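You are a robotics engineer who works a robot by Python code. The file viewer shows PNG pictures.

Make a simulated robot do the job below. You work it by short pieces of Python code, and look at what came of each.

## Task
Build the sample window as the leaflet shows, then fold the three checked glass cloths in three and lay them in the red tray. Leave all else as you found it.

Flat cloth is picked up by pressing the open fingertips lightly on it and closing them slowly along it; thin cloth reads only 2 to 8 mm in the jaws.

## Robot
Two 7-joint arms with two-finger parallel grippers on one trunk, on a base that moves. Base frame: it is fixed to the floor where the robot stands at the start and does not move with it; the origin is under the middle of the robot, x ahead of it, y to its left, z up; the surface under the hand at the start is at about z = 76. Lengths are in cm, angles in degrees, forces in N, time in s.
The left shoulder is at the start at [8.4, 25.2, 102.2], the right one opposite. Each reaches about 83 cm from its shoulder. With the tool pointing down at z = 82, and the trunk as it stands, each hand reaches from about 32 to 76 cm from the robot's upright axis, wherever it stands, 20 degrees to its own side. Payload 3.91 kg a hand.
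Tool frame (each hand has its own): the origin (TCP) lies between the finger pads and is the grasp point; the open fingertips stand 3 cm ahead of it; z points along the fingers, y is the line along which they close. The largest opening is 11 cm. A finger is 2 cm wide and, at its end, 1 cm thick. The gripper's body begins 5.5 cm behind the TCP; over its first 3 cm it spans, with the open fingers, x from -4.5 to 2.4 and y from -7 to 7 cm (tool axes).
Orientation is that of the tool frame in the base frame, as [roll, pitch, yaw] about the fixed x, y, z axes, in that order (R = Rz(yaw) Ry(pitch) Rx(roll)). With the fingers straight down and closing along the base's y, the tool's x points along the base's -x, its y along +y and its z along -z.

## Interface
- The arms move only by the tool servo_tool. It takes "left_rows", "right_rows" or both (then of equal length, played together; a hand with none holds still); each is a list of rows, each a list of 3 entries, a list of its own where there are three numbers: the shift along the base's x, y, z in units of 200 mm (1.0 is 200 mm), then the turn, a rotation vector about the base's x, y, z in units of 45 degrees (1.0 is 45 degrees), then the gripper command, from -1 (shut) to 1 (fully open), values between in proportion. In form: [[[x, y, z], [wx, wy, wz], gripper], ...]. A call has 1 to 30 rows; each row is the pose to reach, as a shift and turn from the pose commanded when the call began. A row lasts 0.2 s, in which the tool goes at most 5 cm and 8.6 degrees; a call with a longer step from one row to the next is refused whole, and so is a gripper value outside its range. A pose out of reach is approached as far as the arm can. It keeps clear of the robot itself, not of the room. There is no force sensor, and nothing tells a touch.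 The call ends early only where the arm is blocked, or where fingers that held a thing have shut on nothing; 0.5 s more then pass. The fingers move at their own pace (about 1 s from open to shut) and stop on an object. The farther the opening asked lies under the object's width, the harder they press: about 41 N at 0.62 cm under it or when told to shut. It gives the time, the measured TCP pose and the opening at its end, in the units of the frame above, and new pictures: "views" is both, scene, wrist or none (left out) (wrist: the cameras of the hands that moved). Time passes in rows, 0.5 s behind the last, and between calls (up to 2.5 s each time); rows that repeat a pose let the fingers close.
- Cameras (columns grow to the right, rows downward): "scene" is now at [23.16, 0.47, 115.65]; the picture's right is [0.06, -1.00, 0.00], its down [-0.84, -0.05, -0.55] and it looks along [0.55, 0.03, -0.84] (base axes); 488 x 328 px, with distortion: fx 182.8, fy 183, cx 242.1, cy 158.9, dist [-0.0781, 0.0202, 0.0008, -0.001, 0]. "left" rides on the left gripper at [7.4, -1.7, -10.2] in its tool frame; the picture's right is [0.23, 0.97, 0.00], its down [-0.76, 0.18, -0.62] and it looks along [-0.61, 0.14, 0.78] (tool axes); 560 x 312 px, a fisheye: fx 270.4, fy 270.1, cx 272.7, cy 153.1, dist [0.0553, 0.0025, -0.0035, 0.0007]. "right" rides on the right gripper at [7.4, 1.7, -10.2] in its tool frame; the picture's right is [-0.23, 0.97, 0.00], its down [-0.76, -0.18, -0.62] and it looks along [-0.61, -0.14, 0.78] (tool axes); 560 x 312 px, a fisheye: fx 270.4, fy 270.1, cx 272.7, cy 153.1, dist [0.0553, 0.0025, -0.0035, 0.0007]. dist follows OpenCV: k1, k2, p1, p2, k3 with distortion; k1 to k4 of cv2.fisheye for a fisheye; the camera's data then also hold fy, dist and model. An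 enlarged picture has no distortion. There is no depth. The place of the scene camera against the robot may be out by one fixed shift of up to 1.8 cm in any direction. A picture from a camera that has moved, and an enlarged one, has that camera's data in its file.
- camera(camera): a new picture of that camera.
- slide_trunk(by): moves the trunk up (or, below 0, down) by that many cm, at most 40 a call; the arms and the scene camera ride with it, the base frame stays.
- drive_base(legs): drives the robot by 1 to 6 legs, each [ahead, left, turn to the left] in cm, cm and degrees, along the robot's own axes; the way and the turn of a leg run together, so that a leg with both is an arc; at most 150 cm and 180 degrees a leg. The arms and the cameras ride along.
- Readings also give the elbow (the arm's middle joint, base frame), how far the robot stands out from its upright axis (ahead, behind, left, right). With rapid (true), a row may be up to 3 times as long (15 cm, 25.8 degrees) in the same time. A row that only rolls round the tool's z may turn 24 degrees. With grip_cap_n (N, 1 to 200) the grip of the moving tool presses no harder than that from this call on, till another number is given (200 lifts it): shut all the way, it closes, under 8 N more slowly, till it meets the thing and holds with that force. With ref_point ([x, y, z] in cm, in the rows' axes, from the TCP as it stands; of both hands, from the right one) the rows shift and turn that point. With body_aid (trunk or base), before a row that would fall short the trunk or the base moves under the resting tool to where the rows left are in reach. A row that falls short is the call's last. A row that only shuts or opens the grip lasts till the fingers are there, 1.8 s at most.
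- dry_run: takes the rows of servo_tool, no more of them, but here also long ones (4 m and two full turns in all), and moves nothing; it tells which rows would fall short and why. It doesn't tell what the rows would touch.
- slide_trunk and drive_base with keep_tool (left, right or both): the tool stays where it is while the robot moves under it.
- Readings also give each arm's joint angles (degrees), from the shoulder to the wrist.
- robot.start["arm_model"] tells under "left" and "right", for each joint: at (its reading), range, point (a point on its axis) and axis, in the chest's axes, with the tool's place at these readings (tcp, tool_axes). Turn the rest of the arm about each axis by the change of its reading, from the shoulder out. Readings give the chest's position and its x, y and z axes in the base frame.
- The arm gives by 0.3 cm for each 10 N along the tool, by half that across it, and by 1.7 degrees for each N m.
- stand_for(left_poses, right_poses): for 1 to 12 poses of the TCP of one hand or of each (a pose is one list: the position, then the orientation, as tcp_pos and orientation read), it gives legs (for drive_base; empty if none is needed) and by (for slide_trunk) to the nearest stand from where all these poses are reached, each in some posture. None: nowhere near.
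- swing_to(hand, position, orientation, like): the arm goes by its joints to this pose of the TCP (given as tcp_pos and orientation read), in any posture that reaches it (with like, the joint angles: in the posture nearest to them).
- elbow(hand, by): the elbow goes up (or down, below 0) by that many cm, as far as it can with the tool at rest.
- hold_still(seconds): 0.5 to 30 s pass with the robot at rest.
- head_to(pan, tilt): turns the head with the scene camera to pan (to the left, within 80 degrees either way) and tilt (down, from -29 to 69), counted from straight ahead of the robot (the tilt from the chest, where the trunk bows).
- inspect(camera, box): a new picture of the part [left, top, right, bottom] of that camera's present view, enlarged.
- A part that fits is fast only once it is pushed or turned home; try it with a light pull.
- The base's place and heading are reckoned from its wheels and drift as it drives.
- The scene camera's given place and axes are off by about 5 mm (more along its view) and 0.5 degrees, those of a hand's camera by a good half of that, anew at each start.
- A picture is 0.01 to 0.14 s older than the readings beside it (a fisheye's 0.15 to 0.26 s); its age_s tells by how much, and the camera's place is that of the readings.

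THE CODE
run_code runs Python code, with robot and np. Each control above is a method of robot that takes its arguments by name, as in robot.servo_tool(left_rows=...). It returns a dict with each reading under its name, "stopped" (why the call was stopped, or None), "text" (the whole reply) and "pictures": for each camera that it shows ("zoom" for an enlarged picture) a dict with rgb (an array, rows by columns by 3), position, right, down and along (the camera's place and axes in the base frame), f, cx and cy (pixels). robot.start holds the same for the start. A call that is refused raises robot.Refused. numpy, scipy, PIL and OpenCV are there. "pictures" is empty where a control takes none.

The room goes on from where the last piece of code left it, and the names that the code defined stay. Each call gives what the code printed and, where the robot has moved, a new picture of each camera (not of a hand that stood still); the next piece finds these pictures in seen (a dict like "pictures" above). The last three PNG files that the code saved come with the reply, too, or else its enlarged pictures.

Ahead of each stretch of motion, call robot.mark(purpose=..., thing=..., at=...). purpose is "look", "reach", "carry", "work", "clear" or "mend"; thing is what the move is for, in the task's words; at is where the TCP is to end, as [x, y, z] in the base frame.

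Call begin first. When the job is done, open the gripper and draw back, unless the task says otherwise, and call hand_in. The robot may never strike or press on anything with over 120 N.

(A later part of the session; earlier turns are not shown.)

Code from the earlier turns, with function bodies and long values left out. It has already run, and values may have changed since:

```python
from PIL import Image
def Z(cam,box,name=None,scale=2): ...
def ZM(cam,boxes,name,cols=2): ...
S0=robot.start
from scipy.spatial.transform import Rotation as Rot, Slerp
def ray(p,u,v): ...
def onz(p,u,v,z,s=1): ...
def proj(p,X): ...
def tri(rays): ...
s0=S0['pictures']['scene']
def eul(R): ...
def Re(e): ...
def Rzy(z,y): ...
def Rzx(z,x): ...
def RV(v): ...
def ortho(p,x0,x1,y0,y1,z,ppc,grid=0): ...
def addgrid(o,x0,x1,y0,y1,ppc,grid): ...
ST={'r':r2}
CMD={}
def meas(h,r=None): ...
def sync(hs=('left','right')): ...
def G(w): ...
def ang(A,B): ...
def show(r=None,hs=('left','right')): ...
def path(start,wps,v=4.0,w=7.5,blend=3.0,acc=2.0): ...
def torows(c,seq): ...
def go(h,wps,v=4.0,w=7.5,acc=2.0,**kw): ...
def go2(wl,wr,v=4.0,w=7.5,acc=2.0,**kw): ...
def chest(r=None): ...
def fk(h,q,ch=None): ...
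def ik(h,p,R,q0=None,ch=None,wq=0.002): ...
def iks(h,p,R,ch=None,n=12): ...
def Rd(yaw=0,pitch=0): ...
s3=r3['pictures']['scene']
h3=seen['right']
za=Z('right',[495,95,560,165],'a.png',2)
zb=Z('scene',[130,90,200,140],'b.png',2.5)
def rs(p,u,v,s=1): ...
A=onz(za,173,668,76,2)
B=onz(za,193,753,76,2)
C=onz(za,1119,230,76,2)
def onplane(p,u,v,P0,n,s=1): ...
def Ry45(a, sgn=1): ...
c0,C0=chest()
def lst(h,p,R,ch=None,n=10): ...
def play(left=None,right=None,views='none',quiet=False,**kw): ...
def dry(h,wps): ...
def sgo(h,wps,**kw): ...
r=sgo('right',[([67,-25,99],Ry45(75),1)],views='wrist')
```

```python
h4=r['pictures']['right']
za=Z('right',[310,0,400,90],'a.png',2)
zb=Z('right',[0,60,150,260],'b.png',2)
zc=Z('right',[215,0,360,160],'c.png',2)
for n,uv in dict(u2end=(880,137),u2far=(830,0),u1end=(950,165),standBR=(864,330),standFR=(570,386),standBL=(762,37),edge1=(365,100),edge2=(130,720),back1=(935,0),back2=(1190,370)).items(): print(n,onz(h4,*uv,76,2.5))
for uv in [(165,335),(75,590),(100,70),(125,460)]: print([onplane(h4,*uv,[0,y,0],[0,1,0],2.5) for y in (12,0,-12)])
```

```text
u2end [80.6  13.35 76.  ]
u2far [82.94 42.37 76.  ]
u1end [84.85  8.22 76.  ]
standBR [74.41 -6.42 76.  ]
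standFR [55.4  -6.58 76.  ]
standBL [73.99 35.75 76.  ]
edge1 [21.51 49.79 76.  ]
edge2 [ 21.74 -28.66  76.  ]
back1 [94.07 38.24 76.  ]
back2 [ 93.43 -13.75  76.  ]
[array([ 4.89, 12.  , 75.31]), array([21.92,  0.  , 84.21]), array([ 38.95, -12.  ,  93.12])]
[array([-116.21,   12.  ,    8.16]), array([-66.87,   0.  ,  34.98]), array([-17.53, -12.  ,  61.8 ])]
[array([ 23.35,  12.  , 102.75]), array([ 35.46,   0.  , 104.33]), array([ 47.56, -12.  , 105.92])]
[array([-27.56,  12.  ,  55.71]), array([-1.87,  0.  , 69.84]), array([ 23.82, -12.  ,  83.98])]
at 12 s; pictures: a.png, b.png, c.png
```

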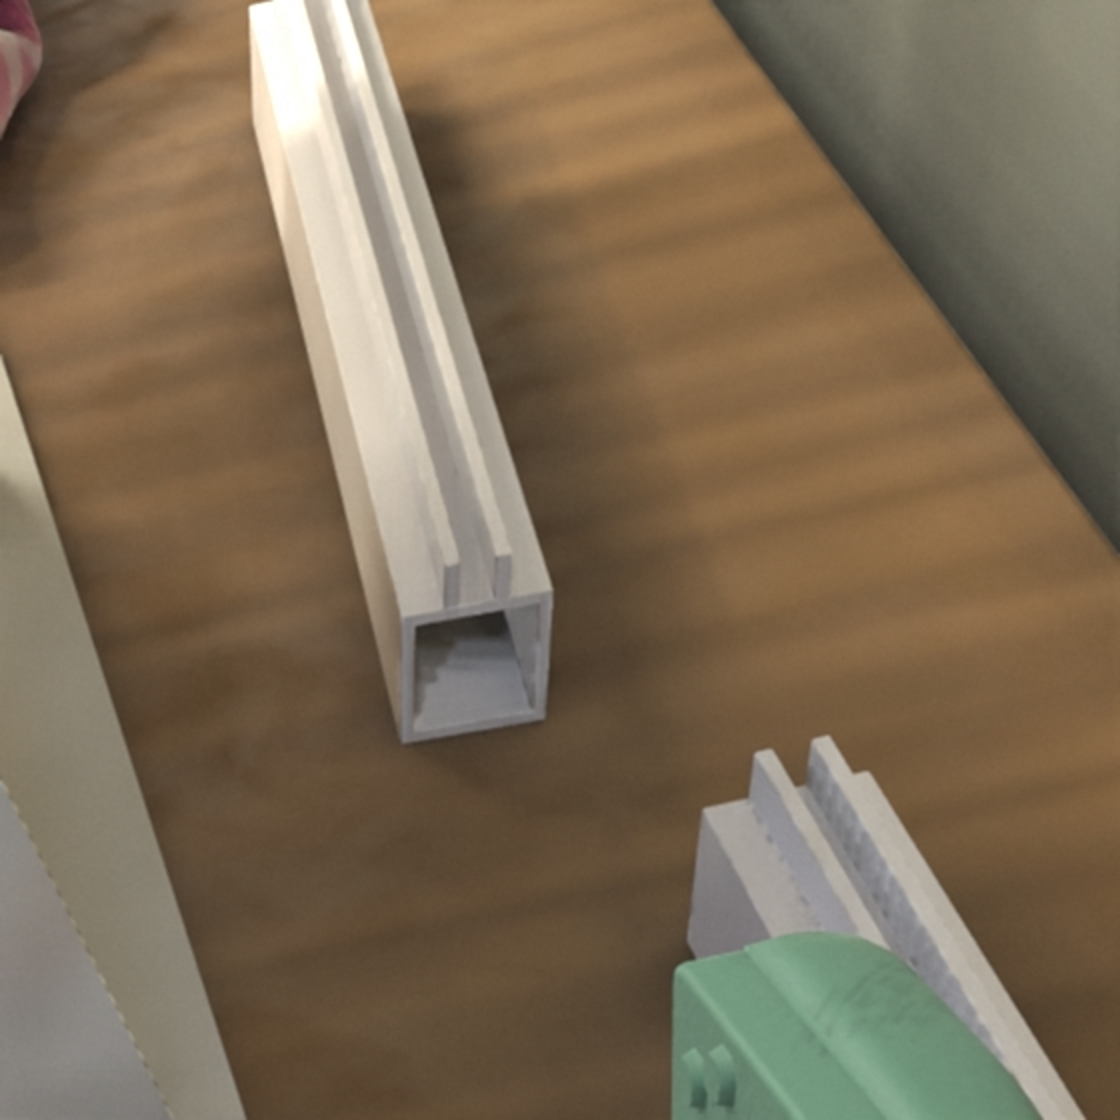

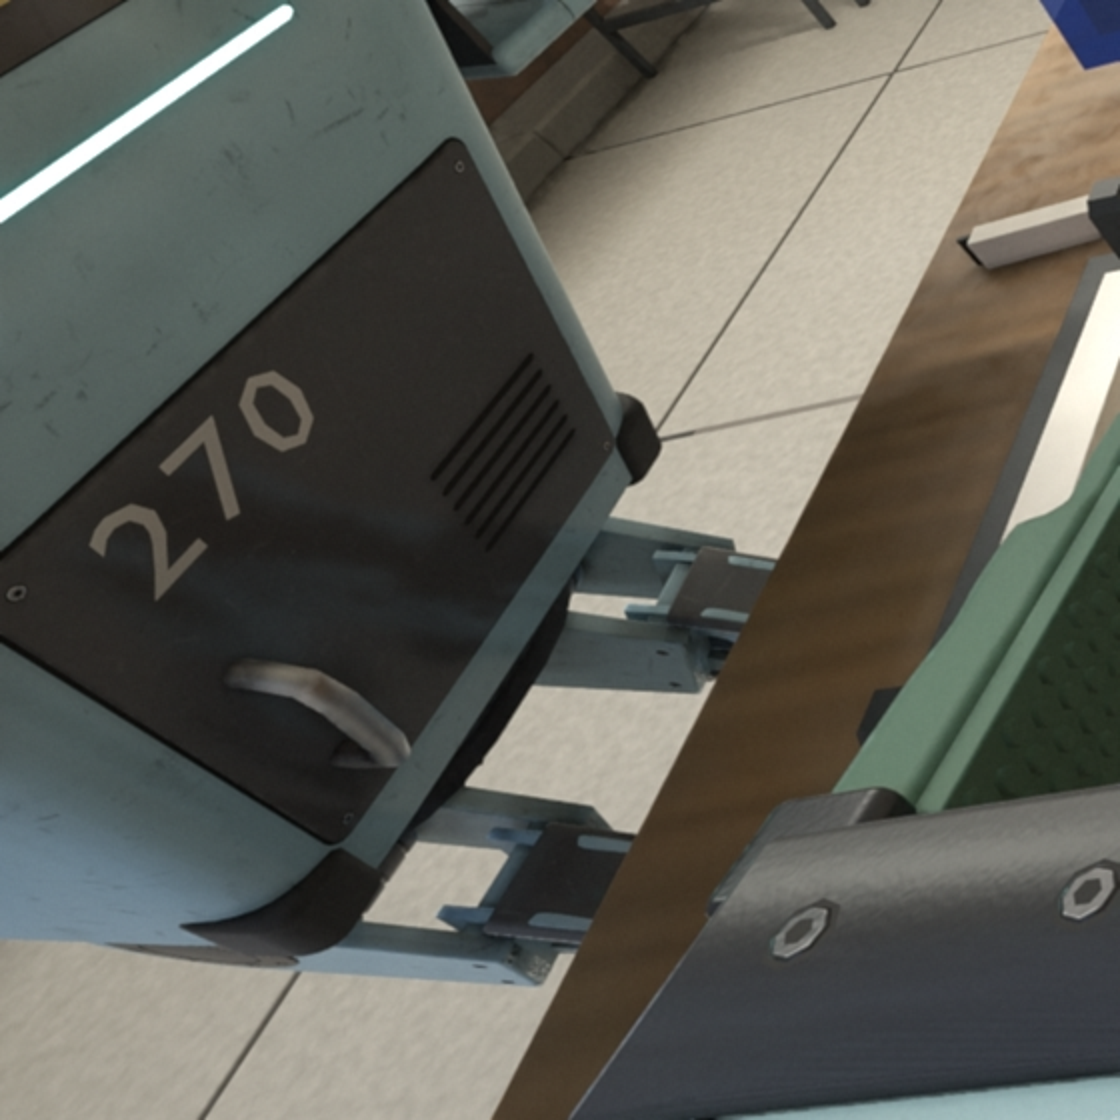

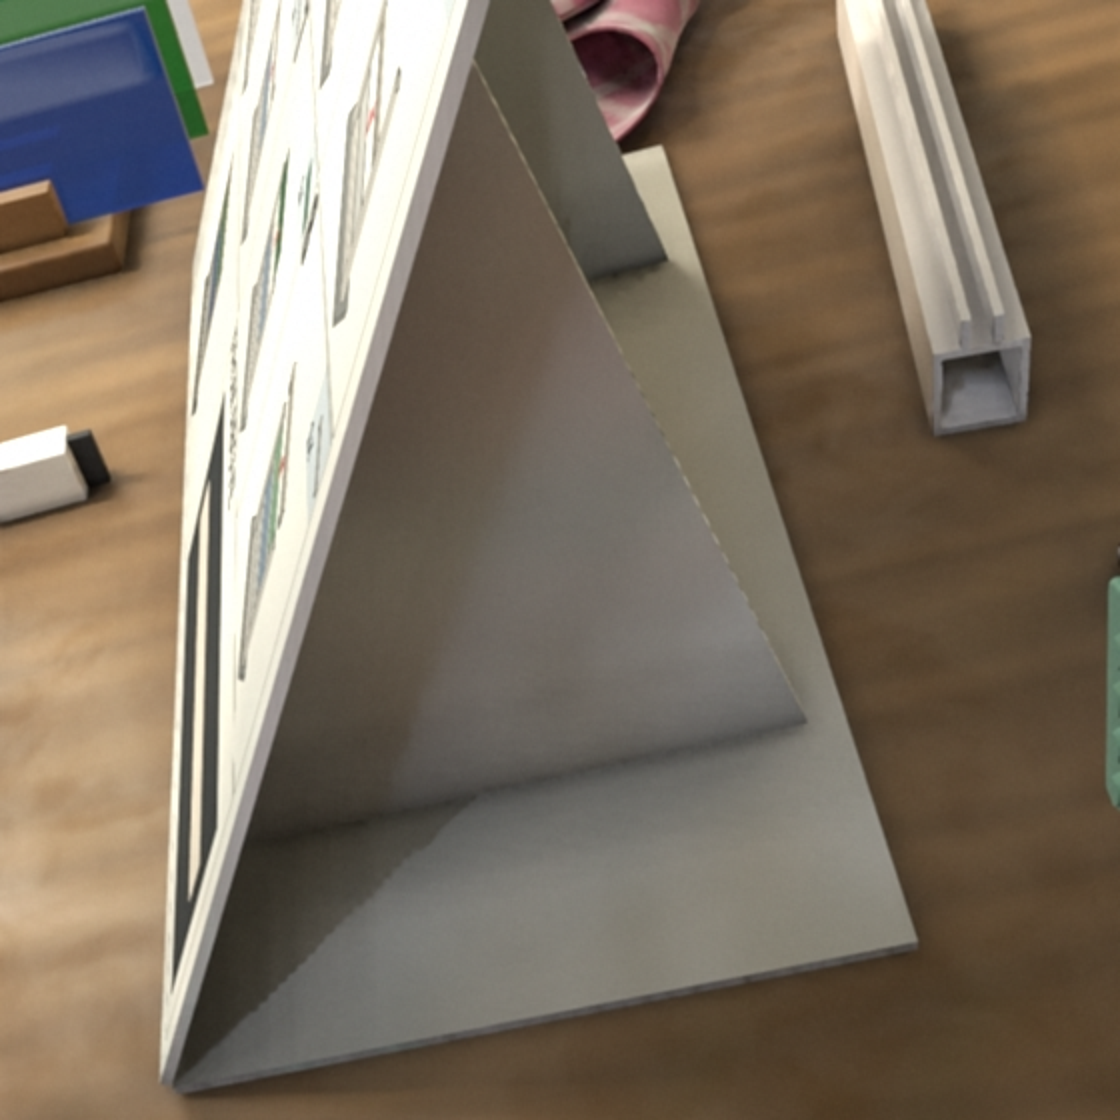

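```python
def sym(p,a,b,s):
    o,d=rs(p,*a,s);o2,d2=rs(p,*b,s);M=np.diag([1,-1,1.])
    return tri([(o,d),(M@o2,M@d2)])
print('low screws',sym(zb,(607,446),(348,819),2))
print('up screws',sym(zb,(459,166),(15,592),2))
print('knee outer',sym(zb,(733,541),(540,982),2))
print('knee inner',sym(zb,(700,690),(597,808),2))
print('corner',sym(zb,(640,480),(345,935),2))
A=onz(za,402,742,76,2);B=onz(za,545,718,76,2);print('u2 end',A,B,np.linalg.norm(A-B))
for uv in [(402,617),(552,588),(445,560),(458,558),(495,551),(511,549),(414,626),(540,603)]: print(onplane(za,*uv,A,[0,1,0],2))
print('u2 far',onz(za,254,125,76,2),onz(za,250,6,78.7,2),'u1 far',onz(za,688,945,76,2),onz(za,703,808,78.7,2),onz(za,869,772,78.7,2))
```

```text
low screws (array([ 1.26, 12.03, 74.77]), [0.03, 0.03])
up screws (array([13.24, 12.06, 92.32]), [0.02, 0.02])
knee outer (array([-4.99, 15.69, 59.98]), [1.03, 1.03])
knee inner (array([-6.65,  4.67, 58.34]), [1.02, 1.02])
corner (array([-4.89, 15.32, 68.85]), [0.02, 0.02])
u2 end [79.4  13.38 76.  ] [82.13 13.11 76.  ] 2.7450935507620833
[79.38 13.38 78.74]
[82.2  13.38 78.61]
[80.17 13.38 79.7 ]
[80.42 13.38 79.68]
[81.1  13.38 79.65]
[81.4  13.38 79.61]
[79.61 13.38 78.49]
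[81.99 13.38 78.35]
u2 far [81.79 41.03 76.  ] [81.86 41.38 78.7 ] u1 far [82.72  5.57 76.  ] [82.8  5.8 78.7] [85.55  5.79 78.7 ]
at 12 s; pictures: none, as the robot has not moved
```

```python
for x in (70,71,72,73,74,76,78):
    print(x,robot.dry_run(right_rows=torows(CMD['right'],[(np.array([x,-18,79.2]),Ry45(45),1)]))['text'])
print('table z',tri([rs(S0['pictures']['right'],265,52),rs(h4,566,380,2.5)]))
print('u1 rib/h3', tri([rs(h3,0,0),rs(h4,0,0)])[0] if False else '')
RU2=RV([0,0,-5])@Ry45(45,-1)
for dx in (14,15,16,17):
    for dy in (0,5,9,13,20):
        ch=(c0+[dx,dy,0],C0)
        q,e=ik('right',np.array([84.2,-17.8,79.2]),Ry45(45),[113,25,-84,44,126,-72,99],ch)
        q2,e2=ik('left',np.array([82.9,37.3,79.2]),RU2,[113,25,-84,44,126,-72,99],ch)
        print(dx,dy,round(e,2),q[3].round(),round(e2,2),q2.round())
```

```text
70 every row is in reach
71 every row is in reach
72 right hand would fall short: row 1 (row 1: the arm is stretched; short by 0.8 cm and 1.0 degrees; the last pose is in reach with the trunk moved by -5.0 cm; with body_aid the robot looks for a place from which the rows are in reach)
73 right hand would fall short: row 1 (row 1: the arm is stretched; short by 4.3 cm and 6.0 degrees; the last pose is in reach with the trunk moved by -5.0 cm; with body_aid the robot looks for a place from which the rows are in reach)
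74 right hand would fall short: row 1 (row 1: the arm is stretched; short by 7.0 cm and 9.0 degrees; the last pose is in reach with the trunk moved by -10.0 cm; with body_aid the robot looks for a place from which the rows are in reach)
76 right hand would fall short: row 1 (row 1: the arm is stretched; short by 11.5 cm and 15.0 degrees; the last pose is in reach with the trunk moved by -15.0 cm; with body_aid the robot looks for a place from which the rows are in reach)
78 right hand would fall short: row 1 (row 1: the arm is stretched; short by 14.4 cm and 18.0 degrees; no clear posture reaches the last pose from here; it does with the base 10.0 cm ahead and 0.0 to the left and the trunk moved by -15.0; with body_aid the robot looks for a place from which the rows are in reach)
table z (array([55.17, -6.71, 76.61]), [0.24, 0.24])
u1 rib/h3 
14 0 0.0 35.0 2.13 [115.  28. -83.  11. 127. -95.  69.]
14 5 0.0 28.0 0.96 [115.  23. -83.  11. 128. -94.  72.]
14 9 0.05 12.0 0.2 [115.  20. -83.  11. 128. -94.  74.]
14 13 0.75 11.0 0.0 [114.  24. -83.  27. 128. -87.  83.]
14 20 2.35 11.0 0.0 [114.  22. -83.  36. 127. -79.  92.]
15 0 0.0 42.0 1.52 [115.  28. -83.  11. 127. -96.  68.]
15 5 0.0 37.0 0.33 [115.  24. -83.  11. 128. -96.  72.]
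15 9 0.0 30.0 0.0 [114.  28. -82.  27. 128. -89.  81.]
15 13 0.11 11.0 0.0 [113.  29. -83.  36. 128. -84.  87.]
15 20 1.73 11.0 0.0 [113.  26. -83.  43. 127. -77.  94.]
16 0 0.0 48.0 0.9 [115.  28. -83.  11. 127. -98.  68.]
16 5 0.0 44.0 0.0 [114.  30. -82.  24. 128. -92.  77.]
16 9 0.0 38.0 0.0 [113.  33. -82.  37. 128. -86.  84.]
16 13 0.0 29.0 0.0 [113.  32. -83.  43. 128. -81.  89.]
16 20 1.12 11.0 0.0 [113.  29. -84.  49. 127. -75.  97.]
17 0 0.0 53.0 0.28 [115.  28. -83.  11. 127. -99.  68.]
17 5 0.0 50.0 0.0 [113.  35. -82.  35. 128. -89.  81.]
17 9 0.0 45.0 0.0 [113.  36. -82.  43. 128. -84.  87.]
17 13 0.0 37.0 0.0 [112.  35. -83.  49. 128. -79.  91.]
17 20 0.51 11.0 0.0 [113.  31. -84.  54. 126. -73.  99.]
at 12 s; pictures: scene
```

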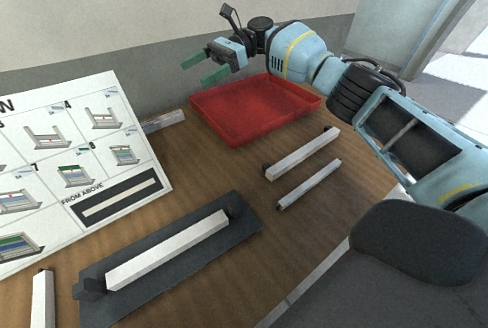

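```python
n=C0[:,0];P0=np.array([1.26,0,74.77])
f1=onplane(zb,235,675,P0,n,2);f2=onplane(zb,340,757,P0,n,2);print(f1,f2)
for uv in [(410,752),(325,675),(402,765)]: print(onplane(zb,*uv,f2,[0,1,0],2))
for uv in [(1045,32),(770,570),(495,1118)]: print(onz(zb,*uv,76,2))
print(robot.stand_for(left_poses=[[82.9,37.3,79.2]+list(eul(RU2))],right_poses=[[84.2,-17.8,79.2]+list(eul(Ry45(45)))])['text'])
```

```text
[  7.85 -10.16  84.34] [  3.1  -10.2   77.44]
[  6.38 -10.2   76.85]
[ 11.04 -10.2   83.33]
[  4.58 -10.2   75.9 ]
[21.57 51.32 76.  ]
[21.5  -2.31 76.  ]
[ 21.71 -26.31  76.  ]
legs: [[22.5, 7.5, 0.0]]
by: 10.0
at 12 s; pictures: scene
```

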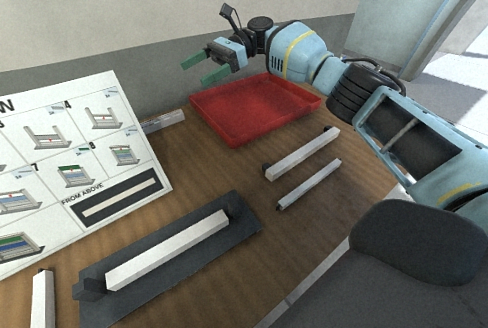

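```python
robot.mark(purpose='reach',thing='both uprights behind the leaflet',at=[62,38,105])
r=robot.slide_trunk(by=10);ST['r']=r;sync();print(r['text'])
h5=robot.camera(camera='right')['pictures']['right']
zb=Z('right',[0,60,150,260],'b.png',2)
c1,C1=chest()
for dx in (18,19,20,21,22):
    for dy in (9,11):
        ch=(c1+[dx,dy,0],C1)
        q,e=ik('right',np.array([84.2,-17.8,79.2]),Ry45(45),[113,25,-84,44,126,-72,99],ch)
        q2,e2=ik('left',np.array([82.9,37.3,79.2]),RU2,[113,25,-84,44,126,-72,99],ch)
        print(dx,dy,round(e,2),q[3].round(),round(e2,2),q2.round())
```

```text
clock: 13.7
left_tcp_pos: [44.76, 40.02, 105.67]
left_orientation: [-180.0, 0.0, 179.7]
left_width: 10.98
left_joint angles: [109.8, 68.4, -56.7, 107.5, 94.8, -115.1, 38.9]
left_elbow: [21.4, 55.19, 111.4]
right_tcp_pos: [66.96, -24.98, 108.82]
right_orientation: [179.3, -75.2, 90.6]
right_width: 10.98
right_joint angles: [103.9, 24.3, -23.7, 35.0, 108.2, -101.4, 105.1]
right_elbow: [37.3, -37.8, 106.9]
trunk travel left (down, up): [-38.2, 13.2]
robot x, y, heading: [0.08, 0.32, 0.1]
stands out: [74.0, 30.0, 63.0, 49.0]
chest position: [4.99, -0.01, 112.89]
chest axes: [[0.8806, 0.0, -0.4739], [0.0, 1.0, 0.0001], [0.4739, -0.0001, 0.8806]]
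head pan, tilt: [-35.0, 48.0]
18 9 0.02 14.0 0.16 [ 99.  20. -82.  11. 129. -87.  68.]
18 11 0.33 11.0 0.0 [ 99.  23. -83.  21. 129. -83.  73.]
19 9 0.0 30.0 0.0 [ 98.  28. -83.  27. 129. -82.  74.]
19 11 0.0 24.0 0.0 [ 98.  29. -83.  33. 129. -79.  77.]
20 9 0.0 38.0 0.0 [ 98.  33. -83.  36. 129. -79.  77.]
20 11 0.0 34.0 0.0 [ 98.  33. -84.  40. 129. -77.  80.]
21 9 0.0 44.0 0.0 [ 97.  36. -84.  43. 129. -77.  79.]
21 11 0.0 41.0 0.0 [ 97.  36. -84.  46. 129. -74.  82.]
22 9 0.0 50.0 0.0 [ 97.  39. -84.  48. 129. -75.  81.]
22 11 0.0 47.0 0.0 [ 97.  38. -85.  51. 129. -73.  83.]
at 14 s; pictures: scene, right, left, b.png
```

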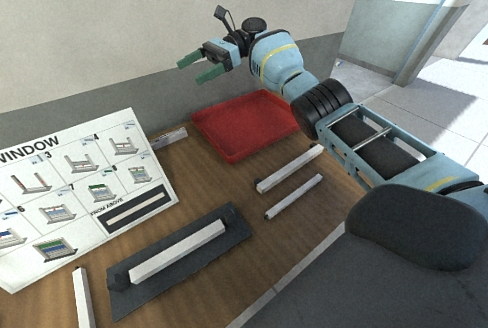

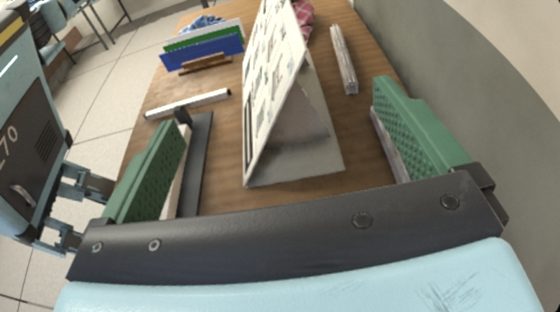

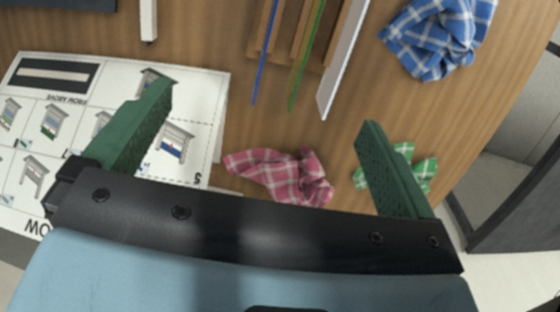

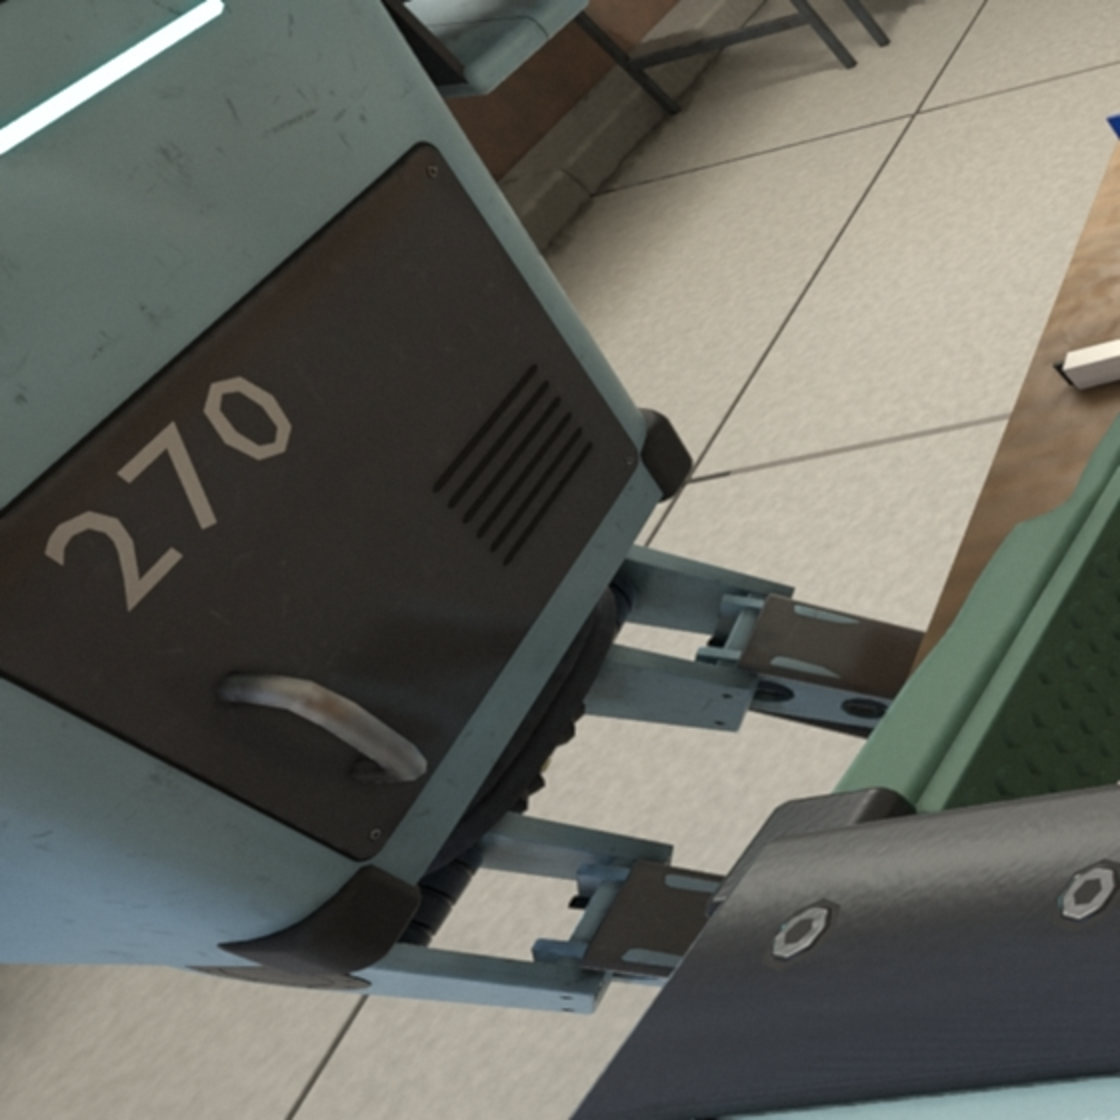

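```python
def sgo2(wl,wr,**kw):
    if wl: assert dry('left',wl),'dry left'
    if wr: assert dry('right',wr),'dry right'
    return go2(wl,wr,**kw)
def upd(r):
    ST['r']=r;sync();
    if r['stopped']: print('STOPPED',r['stopped'])
    return r
robot.mark(purpose='reach',thing='both uprights behind the leaflet',at=[82,-24,98])
sgo2([([58,43,104],RU2,G(7))],[([62,-33,98],Ry45(45),G(7))])
if not ST['fail']:
    upd(robot.head_to(pan=0,tilt=45))
    r=upd(robot.drive_base(legs=[[20,10,0]]));print(r['text'])
```

```text
left [ 58.03  42.92 104.04] [179.9 -45.1 -95.1] w 6.99 err [ 0.03 -0.08  0.04] [-0.09  0.08 -0.17] q [116.1, 51.6, -70.1, 45.9, 122.5, -107.3, 89.8] elb [29.69, 49.51, 111.8]
right [ 61.97 -33.01  98.15] [-179.8  -44.8   89.8] w 7.07 err [-0.03 -0.01  0.15] [-0.2   0.14 -0.06] q [93.8, 38.2, -32.2, 56.8, 95.1, -104.0, 105.3] elb [32.48, -44.5, 102.69]
clock: 20.6
left_tcp_pos: [77.86, 53.19, 104.05]
left_orientation: [179.9, -45.1, -95.1]
left_width: 6.99
left_joint angles: [116.2, 51.6, -70.1, 45.7, 122.4, -107.4, 89.6]
left_elbow: [49.51, 59.6, 111.9]
right_tcp_pos: [81.91, -22.85, 98.14]
right_orientation: [-179.8, -44.8, 89.9]
right_width: 7.07
right_joint angles: [93.8, 38.2, -32.2, 56.8, 95.1, -104.0, 105.3]
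right_elbow: [52.4, -34.42, 102.7]
trunk travel left (down, up): [-38.2, 13.3]
robot x, y, heading: [19.71, 9.74, 0.2]
stands out: [68.0, 30.0, 63.0, 54.0]
chest position: [24.93, 10.11, 112.71]
chest axes: [[0.8792, 0.0011, -0.4765], [-0.0015, 1.0, -0.0003], [0.4765, 0.001, 0.8792]]
head pan, tilt: [0.1, 44.9]
at 21 s; pictures: scene, right, left
```

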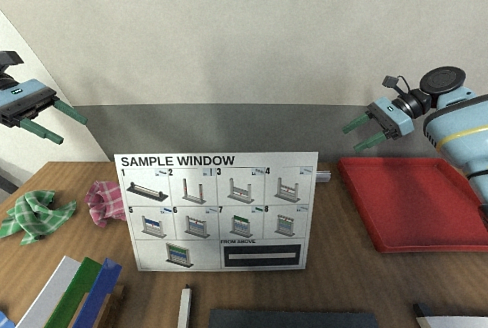

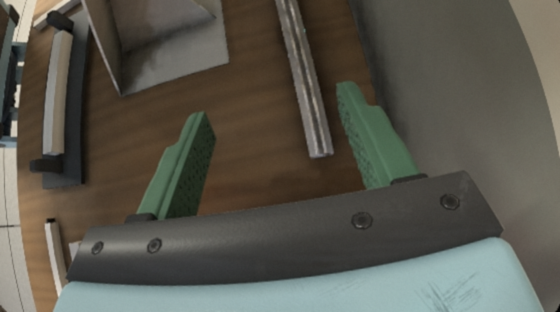

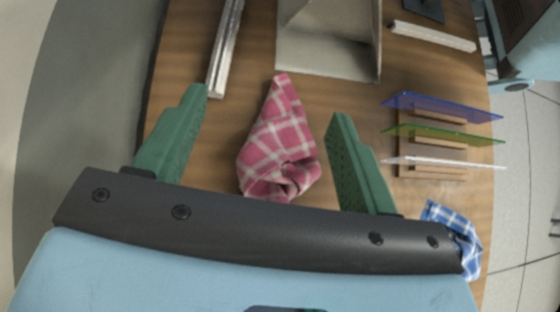

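```python
hr6=robot.camera(camera='right')['pictures']['right'];hl6=robot.camera(camera='left')['pictures']['left']
zr=Z('right',[230,0,390,165],None);zl=Z('left',[170,0,290,110],None)
Image.fromarray(ortho(zr,78,90,-25,5,78.75,40,2)).save('a.png')
Image.fromarray(ortho(zl,76,88,14,44,78.75,40,2)).save('b.png')
zl2=Z('left',[230,60,330,210],'c.png',2)
```

```text
at 21 s; pictures: a.png, b.png, c.png
```

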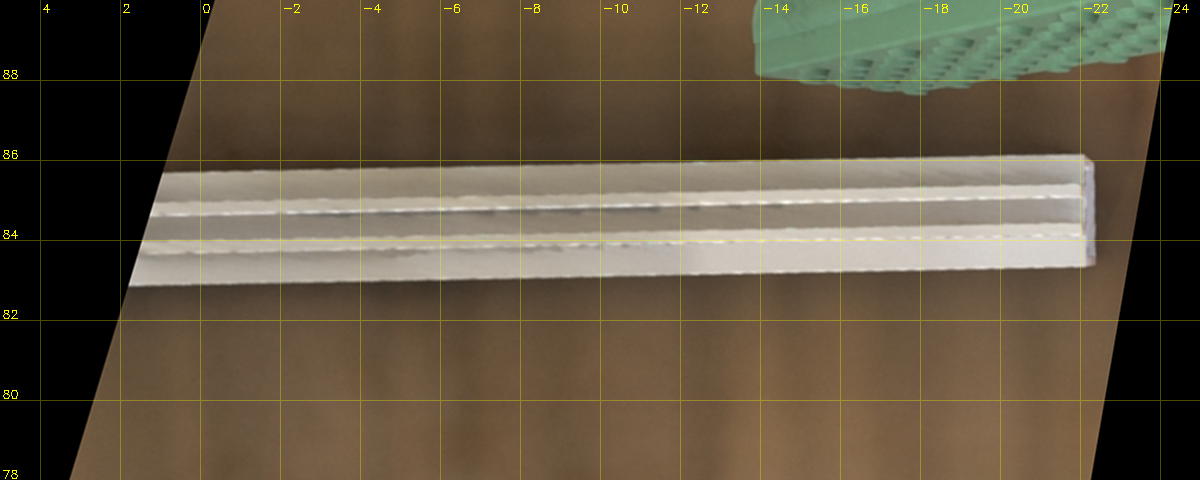

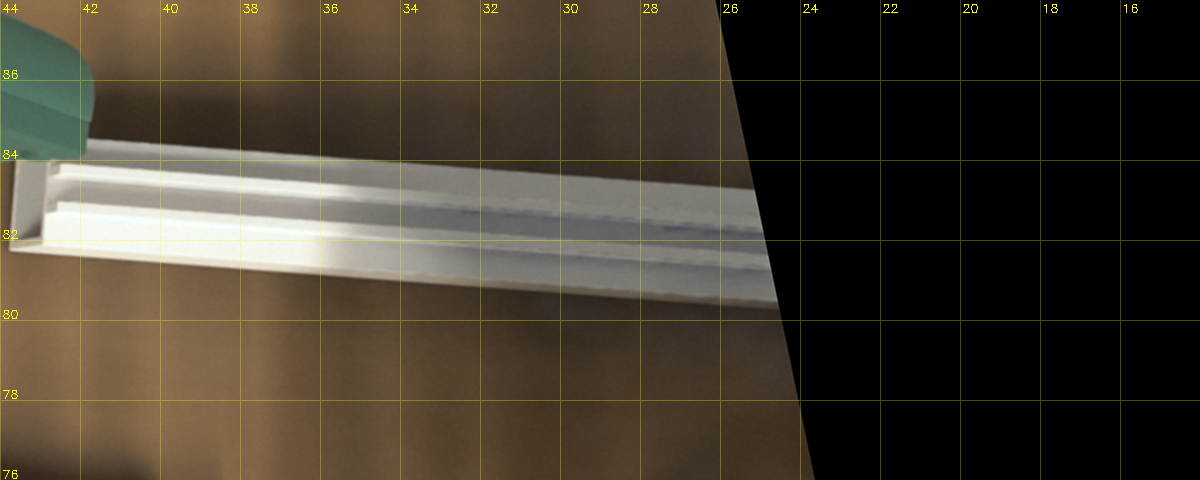

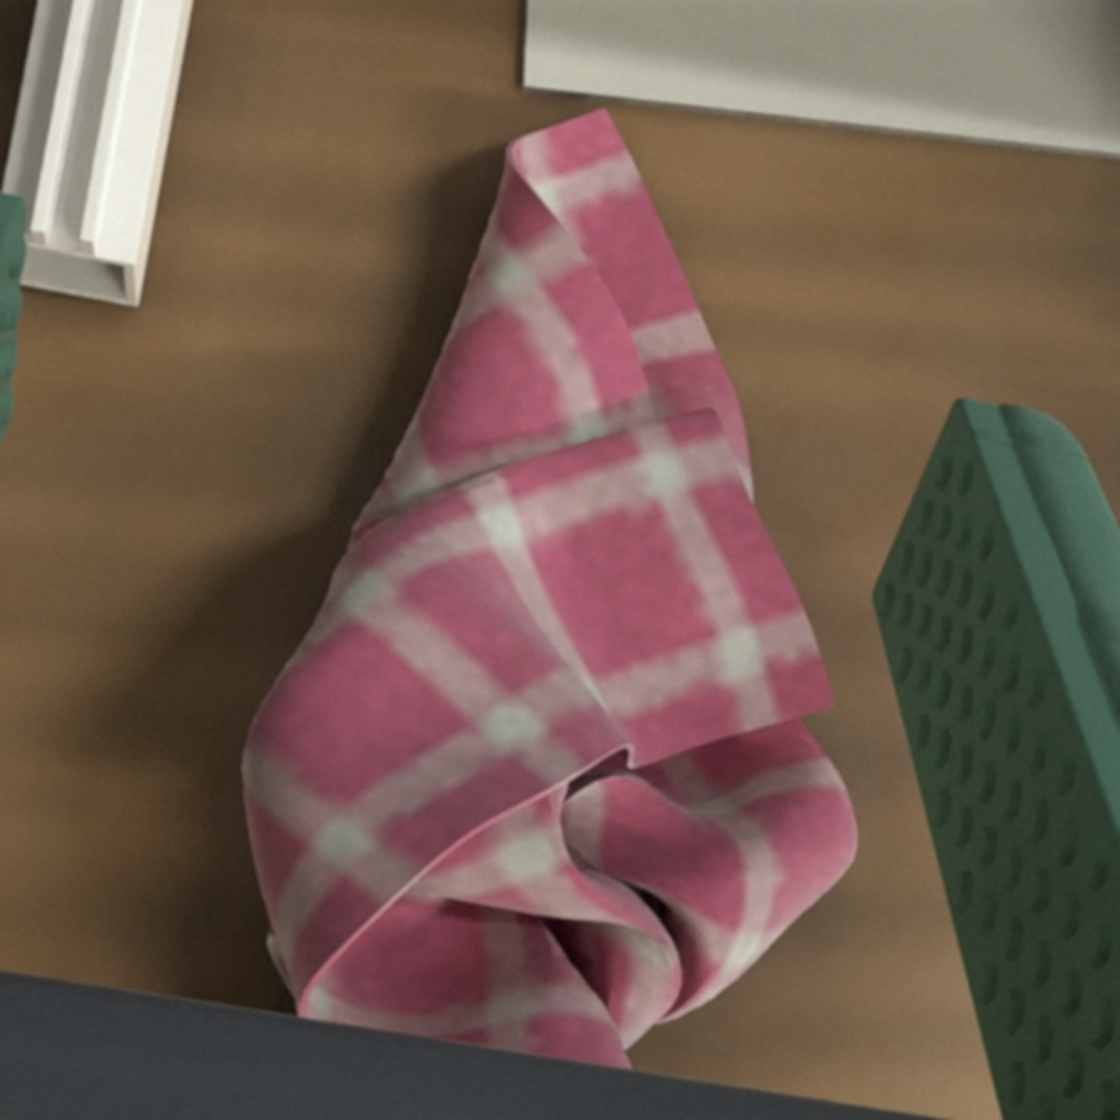

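```python
RG1=RV([0,0,1.1])@Ry45(45);RG2=RV([0,0,-4.4])@Ry45(45,-1)
PG1=np.array([84.65,-18.3,79.2]);PG2=np.array([82.98,39.1,79.2])
robot.mark(purpose='reach',thing='both uprights',at=list(PG1))
sgo2([(PG2+[0,3,6],RG2,G(6))],[(PG1+[0,-3,6],RG1,G(6))])
hr7=robot.camera(camera='right')['pictures']['right'];hl7=robot.camera(camera='left')['pictures']['left']
zr7=Z('right',[200,0,360,200],None);zl7=Z('left',[190,0,350,200],None)
Image.fromarray(ortho(zr7,78,90,-25,-5,78.75,50,1)).save('a.png')
Image.fromarray(ortho(zl7,77,89,26,46,78.75,50,1)).save('b.png')
```

```text
left [82.95 42.02 85.24] [179.9 -44.8 -94.3] w 6.0 err [-0.03 -0.08  0.04] [0.2  0.06 0.03] q [99.2, 37.2, -71.6, 40.2, 120.1, -86.8, 82.7] elb [53.5, 53.2, 103.4]
right [ 84.64 -21.35  85.18] [179.7 -45.1  91.5] w 5.97 err [-0.01 -0.05 -0.02] [ 0.1  -0.21  0.19] q [91.2, 28.6, -35.1, 34.7, 88.6, -95.7, 85.2] elb [54.49, -29.5, 100.32]
at 23 s; pictures: scene, right, left, a.png, b.png
```

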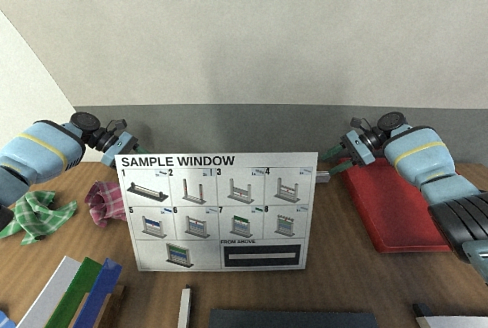

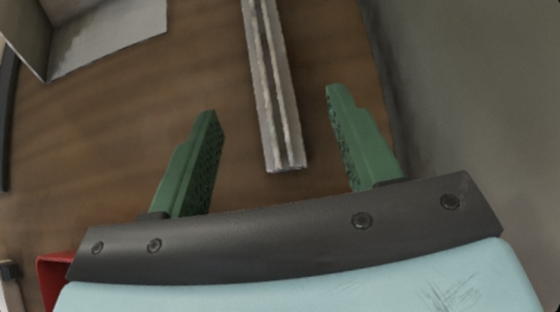

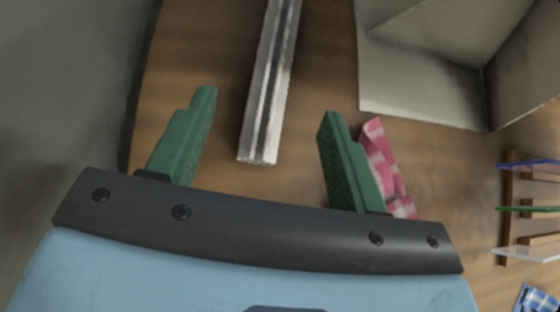

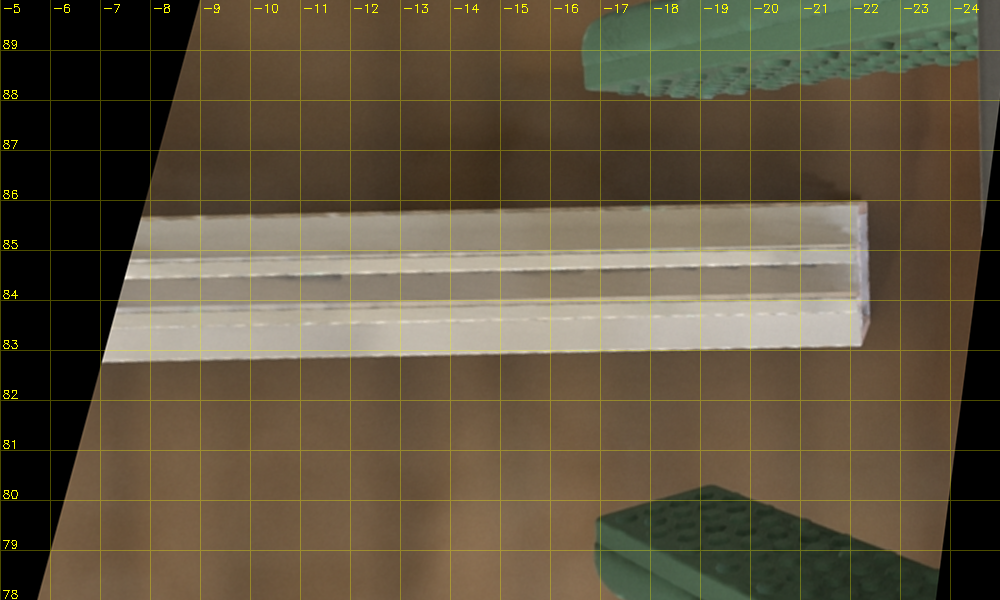

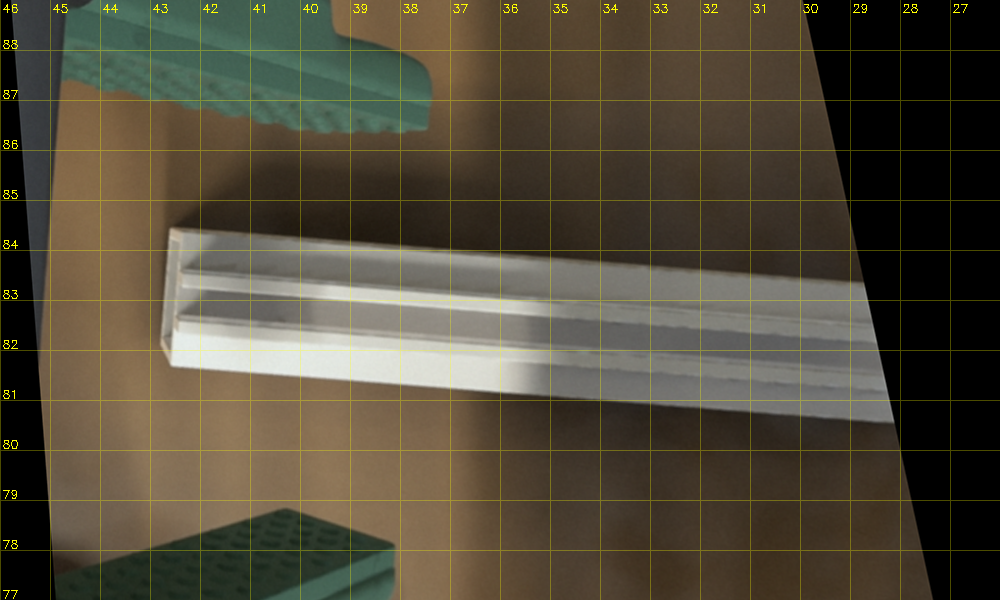

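```python
PG1=np.array([84.43,-18.4,79.45]);PG2=np.array([82.77,38.7,79.1]);RG2=RV([0,0,-4.5])@Ry45(45,-1)
robot.mark(purpose='reach',thing='both uprights',at=list(PG1))
sgo2([(PG2,RG2,G(5))],[(PG1,RG1,G(5))],v=2.5)
def grip(hs,g,n=1,**kw):
    return play(**{h:[(CMD[h][0],CMD[h][1],g)]*n for h in hs},**kw)
grip(['left','right'],-1)
hr8=robot.camera(camera='right')['pictures']['right'];hl8=robot.camera(camera='left')['pictures']['left']
zr8=Z('right',[190,0,370,220],None);zl8=Z('left',[190,0,370,220],None)
Image.fromarray(np.hstack([zr8['rgb'],zl8['rgb']])).save('a.png')
TG={h:meas(h) for h in ('left','right')}
```

```text
left [82.76 38.67 79.19] [180.  -44.7 -94.5] w 5.02 err [-0.01 -0.03  0.09] [ 0.3  -0.02  0.  ] q [93.9, 32.3, -70.8, 37.0, 118.4, -81.8, 79.8] elb [53.98, 50.69, 100.51]
right [ 84.41 -18.41  79.44] [179.7 -45.1  91.1] w 5.05 err [-0.02 -0.01 -0.01] [ 0.1  -0.21 -0.21] q [87.3, 24.7, -34.9, 31.8, 87.0, -89.9, 82.1] elb [54.52, -27.39, 97.99]
left [82.76 38.66 79.19] [180.  -44.7 -94.5] w 2.77 err [-0.01 -0.04  0.09] [ 0.3  -0.02  0.  ] q [93.9, 32.3, -70.7, 37.1, 118.4, -81.8, 79.8] elb [53.98, 50.69, 100.51]
right [ 84.4  -18.41  79.42] [179.8 -45.1  91.1] w 2.77 err [-0.03 -0.01 -0.03] [ 0.1  -0.14 -0.14] q [87.3, 24.7, -34.9, 31.6, 86.9, -90.0, 82.0] elb [54.52, -27.39, 97.99]
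at 25 s; pictures: scene, right, left, a.png
```

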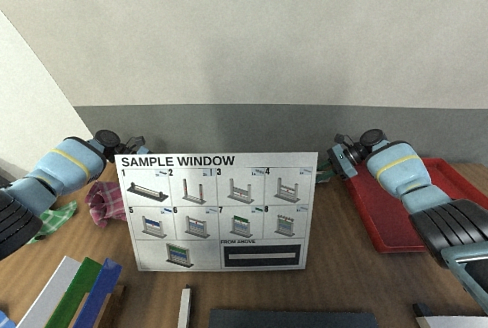

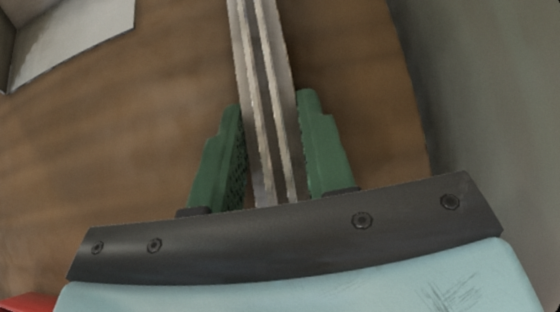

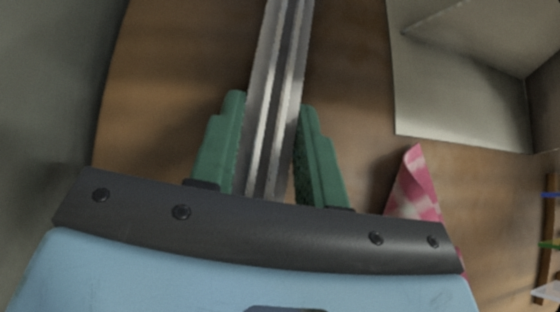

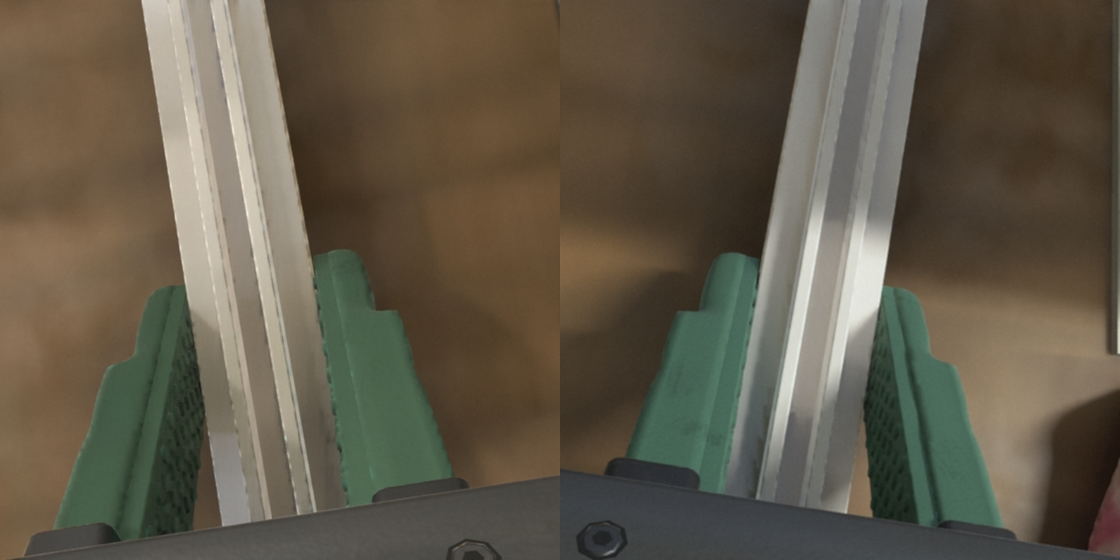

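```python
s6=seen['scene']
print('leaflet top',tri([rs(s6,113.5,153.5),rs(s0,88.5,9.5)]),tri([rs(s6,319,152),rs(s3,283,175,2.5)]))
robot.mark(purpose='carry',thing='both uprights',at=[83,-20,115])
sgo2([(PG2+[0,0,5],None,None,.6),(PG2+[-1,2,22],None)],[(PG1+[0,0,5],None,None,.6),(PG1+[-1.5,-2,22],None)])
r=upd(robot.slide_trunk(by=13));print(r['text'])
zr9=Z('right',[190,0,370,220],None);zl9=Z('left',[190,0,370,220],None)
Image.fromarray(np.hstack([zr9['rgb'],zl9['rgb']])).save('a.png')
```

```text
leaflet top (array([ 68.65,  36.87, 102.5 ]), [0.2, 0.2]) (array([ 68.48,  -5.26, 102.91]), [0.18, 0.18])
left [ 81.77  40.66 101.13] [179.9 -44.7 -94.6] w 2.77 err [ 0.   -0.04  0.03] [ 0.3   0.05 -0.17] q [112.3, 44.1, -70.5, 56.2, 122.3, -93.3, 101.0] elb [52.4, 56.5, 109.89]
right [ 82.96 -20.47 101.46] [-179.6  -44.7   90.8] w 2.77 err [ 0.03 -0.07  0.01] [-0.3   0.28 -0.02] q [98.5, 34.2, -31.3, 54.4, 92.9, -106.7, 107.9] elb [54.29, -32.49, 104.39]
clock: 28.8
left_tcp_pos: [81.87, 40.7, 110.88]
left_orientation: [179.8, -45.0, -94.4]
left_width: 2.77
left_joint angles: [102.3, 33.4, -75.6, 34.5, 123.2, -97.0, 90.8]
left_elbow: [52.2, 51.2, 122.11]
right_tcp_pos: [83.02, -20.44, 111.16]
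right_orientation: [179.9, -45.0, 91.2]
right_width: 2.77
right_joint angles: [94.1, 27.6, -38.5, 32.5, 91.0, -104.5, 95.3]
right_elbow: [53.21, -28.8, 119.31]
right hand out of reach, approached as far as the arm can: row 1
trunk travel left (down, up): [-48.2, 3.3]
robot x, y, heading: [19.75, 9.76, 0.2]
stands out: [69.0, 28.0, 51.0, 51.0]
chest position: [21.09, 10.07, 123.29]
chest axes: [[0.9657, 0.0014, -0.2598], [-0.0014, 1.0, 0.0002], [0.2598, 0.0002, 0.9657]]
head pan, tilt: [0.0, 44.9]
at 29 s; pictures: scene, right, left, a.png
```

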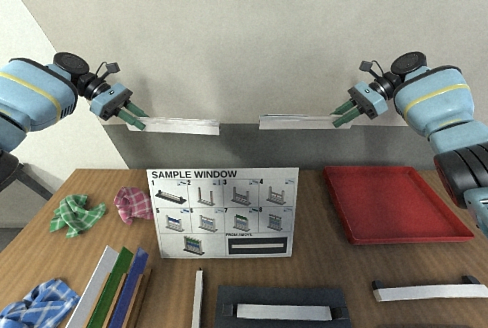

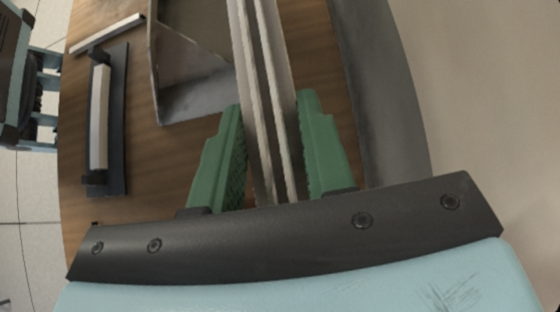

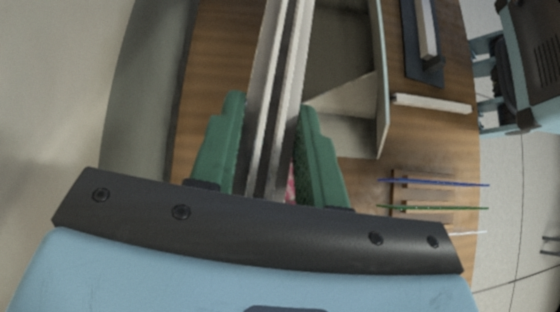

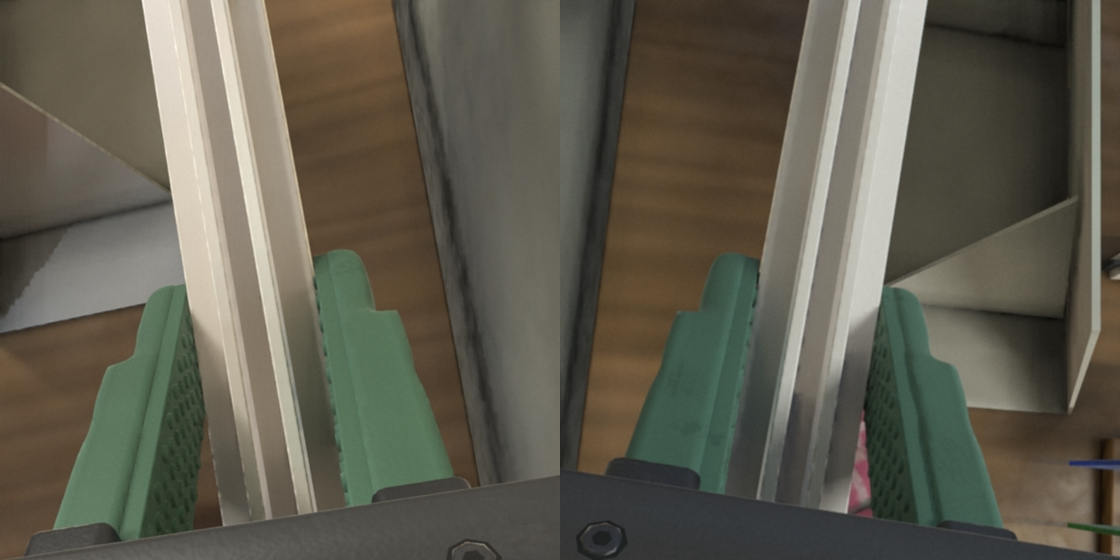

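```python
c2,C2=chest();b2=np.array(ST['r']['robot x, y, heading'])
RP1=RV([0,0,-1.9])@Ry45(45)@RV([0,0,180]);RP2=RV([0,0,-1.9])@Ry45(45,-1)@RV([0,0,180])
for bx in (0,-5,-10):
    ch=(c2+[bx-20,-11,0],C2)
    print(bx)
    for z in (108,100.5):
        q,e=ik('right',np.array([40.5,12,z]),RP1,[90,20,-60,90,110,-90,-70],ch);print('  R',z,round(e,2),q.round(),fk('right',q,ch)[2][[3,5]].round().tolist())
        q,e=ik('left',np.array([39.5,-13.5,z]),RP2,[90,20,-60,90,110,-90,-70],ch);print('  L',z,round(e,2),q.round(),fk('left',q,ch)[2][[3,5]].round().tolist())
    q,e=ik('left',np.array([40,40,108]),RP2,[90,50,-60,90,110,-90,-70],ch);print('  Lwait',round(e,2),q.round(),fk('left',q,ch)[2][[3,5]].round().tolist())
q=ST['r']['right_joint angles'];a,B,_=fk('right',q);q2=list(q);q2[6]-=30;a,B2,_=fk('right',q2);print('right q7-30 =',np.degrees(Rot.from_matrix(B.T@B2).as_rotvec()))
q=ST['r']['left_joint angles'];a,B,_=fk('left',q);q2=list(q);q2[6]-=30;a,B2,_=fk('left',q2);print('left q7-30 =',np.degrees(Rot.from_matrix(B.T@B2).as_rotvec()))
print((Ry45(45)@RV([0,0,-90]))@(Ry45(45).T@[0,1,0]))
```

```text
0
  R 108 0.0 [ 77.   9. -61. 103.  71. -72.  -6.] [[33.0, -29.0, 108.0], [40.0, -1.0, 121.0]]
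  L 108 0.0 [ 78.  10. -62. 104.  74. -72. -10.] [[33.0, 27.0, 109.0], [40.0, -0.0, 121.0]]
  R 100.5 0.0 [ 68.  10. -63. 101.  65. -68. -12.] [[30.0, -29.0, 104.0], [40.0, -1.0, 114.0]]
  L 100.5 0.0 [ 69.  10. -64. 102.  68. -68. -16.] [[31.0, 28.0, 104.0], [40.0, -0.0, 114.0]]
  Lwait 0.0 [ 79.  83. -63.  96. 131. -84. -82.] [[10.0, 57.0, 121.0], [40.0, 53.0, 121.0]]
-5
  R 108 0.0 [ 82.   9. -63.  92.  77. -68. -14.] [[29.0, -28.0, 111.0], [40.0, -1.0, 121.0]]
  L 108 0.0 [ 83.   9. -64.  93.  81. -68. -18.] [[29.0, 27.0, 111.0], [40.0, -0.0, 121.0]]
  R 100.5 0.0 [ 74.   9. -65.  90.  72. -64. -20.] [[27.0, -29.0, 107.0], [40.0, -1.0, 114.0]]
  L 100.5 0.0 [ 75.  10. -66.  91.  76. -64. -24.] [[27.0, 27.0, 107.0], [40.0, -0.0, 114.0]]
  Lwait 0.0 [ 79.  73. -58.  84. 126. -89. -81.] [[10.0, 55.0, 119.0], [40.0, 53.0, 121.0]]
-10
  R 108 0.0 [ 87.   7. -65.  79.  84. -66. -24.] [[25.0, -27.0, 113.0], [40.0, -1.0, 121.0]]
  L 108 0.0 [ 87.   7. -66.  80.  87. -67. -28.] [[25.0, 26.0, 113.0], [40.0, -0.0, 121.0]]
  R 100.5 0.0 [ 79.   7. -67.  77.  81. -61. -29.] [[24.0, -27.0, 109.0], [40.0, -1.0, 114.0]]
  L 100.5 0.0 [ 80.   7. -68.  78.  84. -62. -33.] [[24.0, 26.0, 109.0], [40.0, -0.0, 114.0]]
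  Lwait 0.0 [ 82.  62. -56.  71. 121. -95. -82.] [[10.0, 53.0, 117.0], [40.0, 53.0, 121.0]]
right q7-30 = [  0.   0. -30.]
left q7-30 = [ 0. -0. 30.]
[-0.71  0.5  -0.5 ]
at 29 s; pictures: none, as the robot has not moved
```

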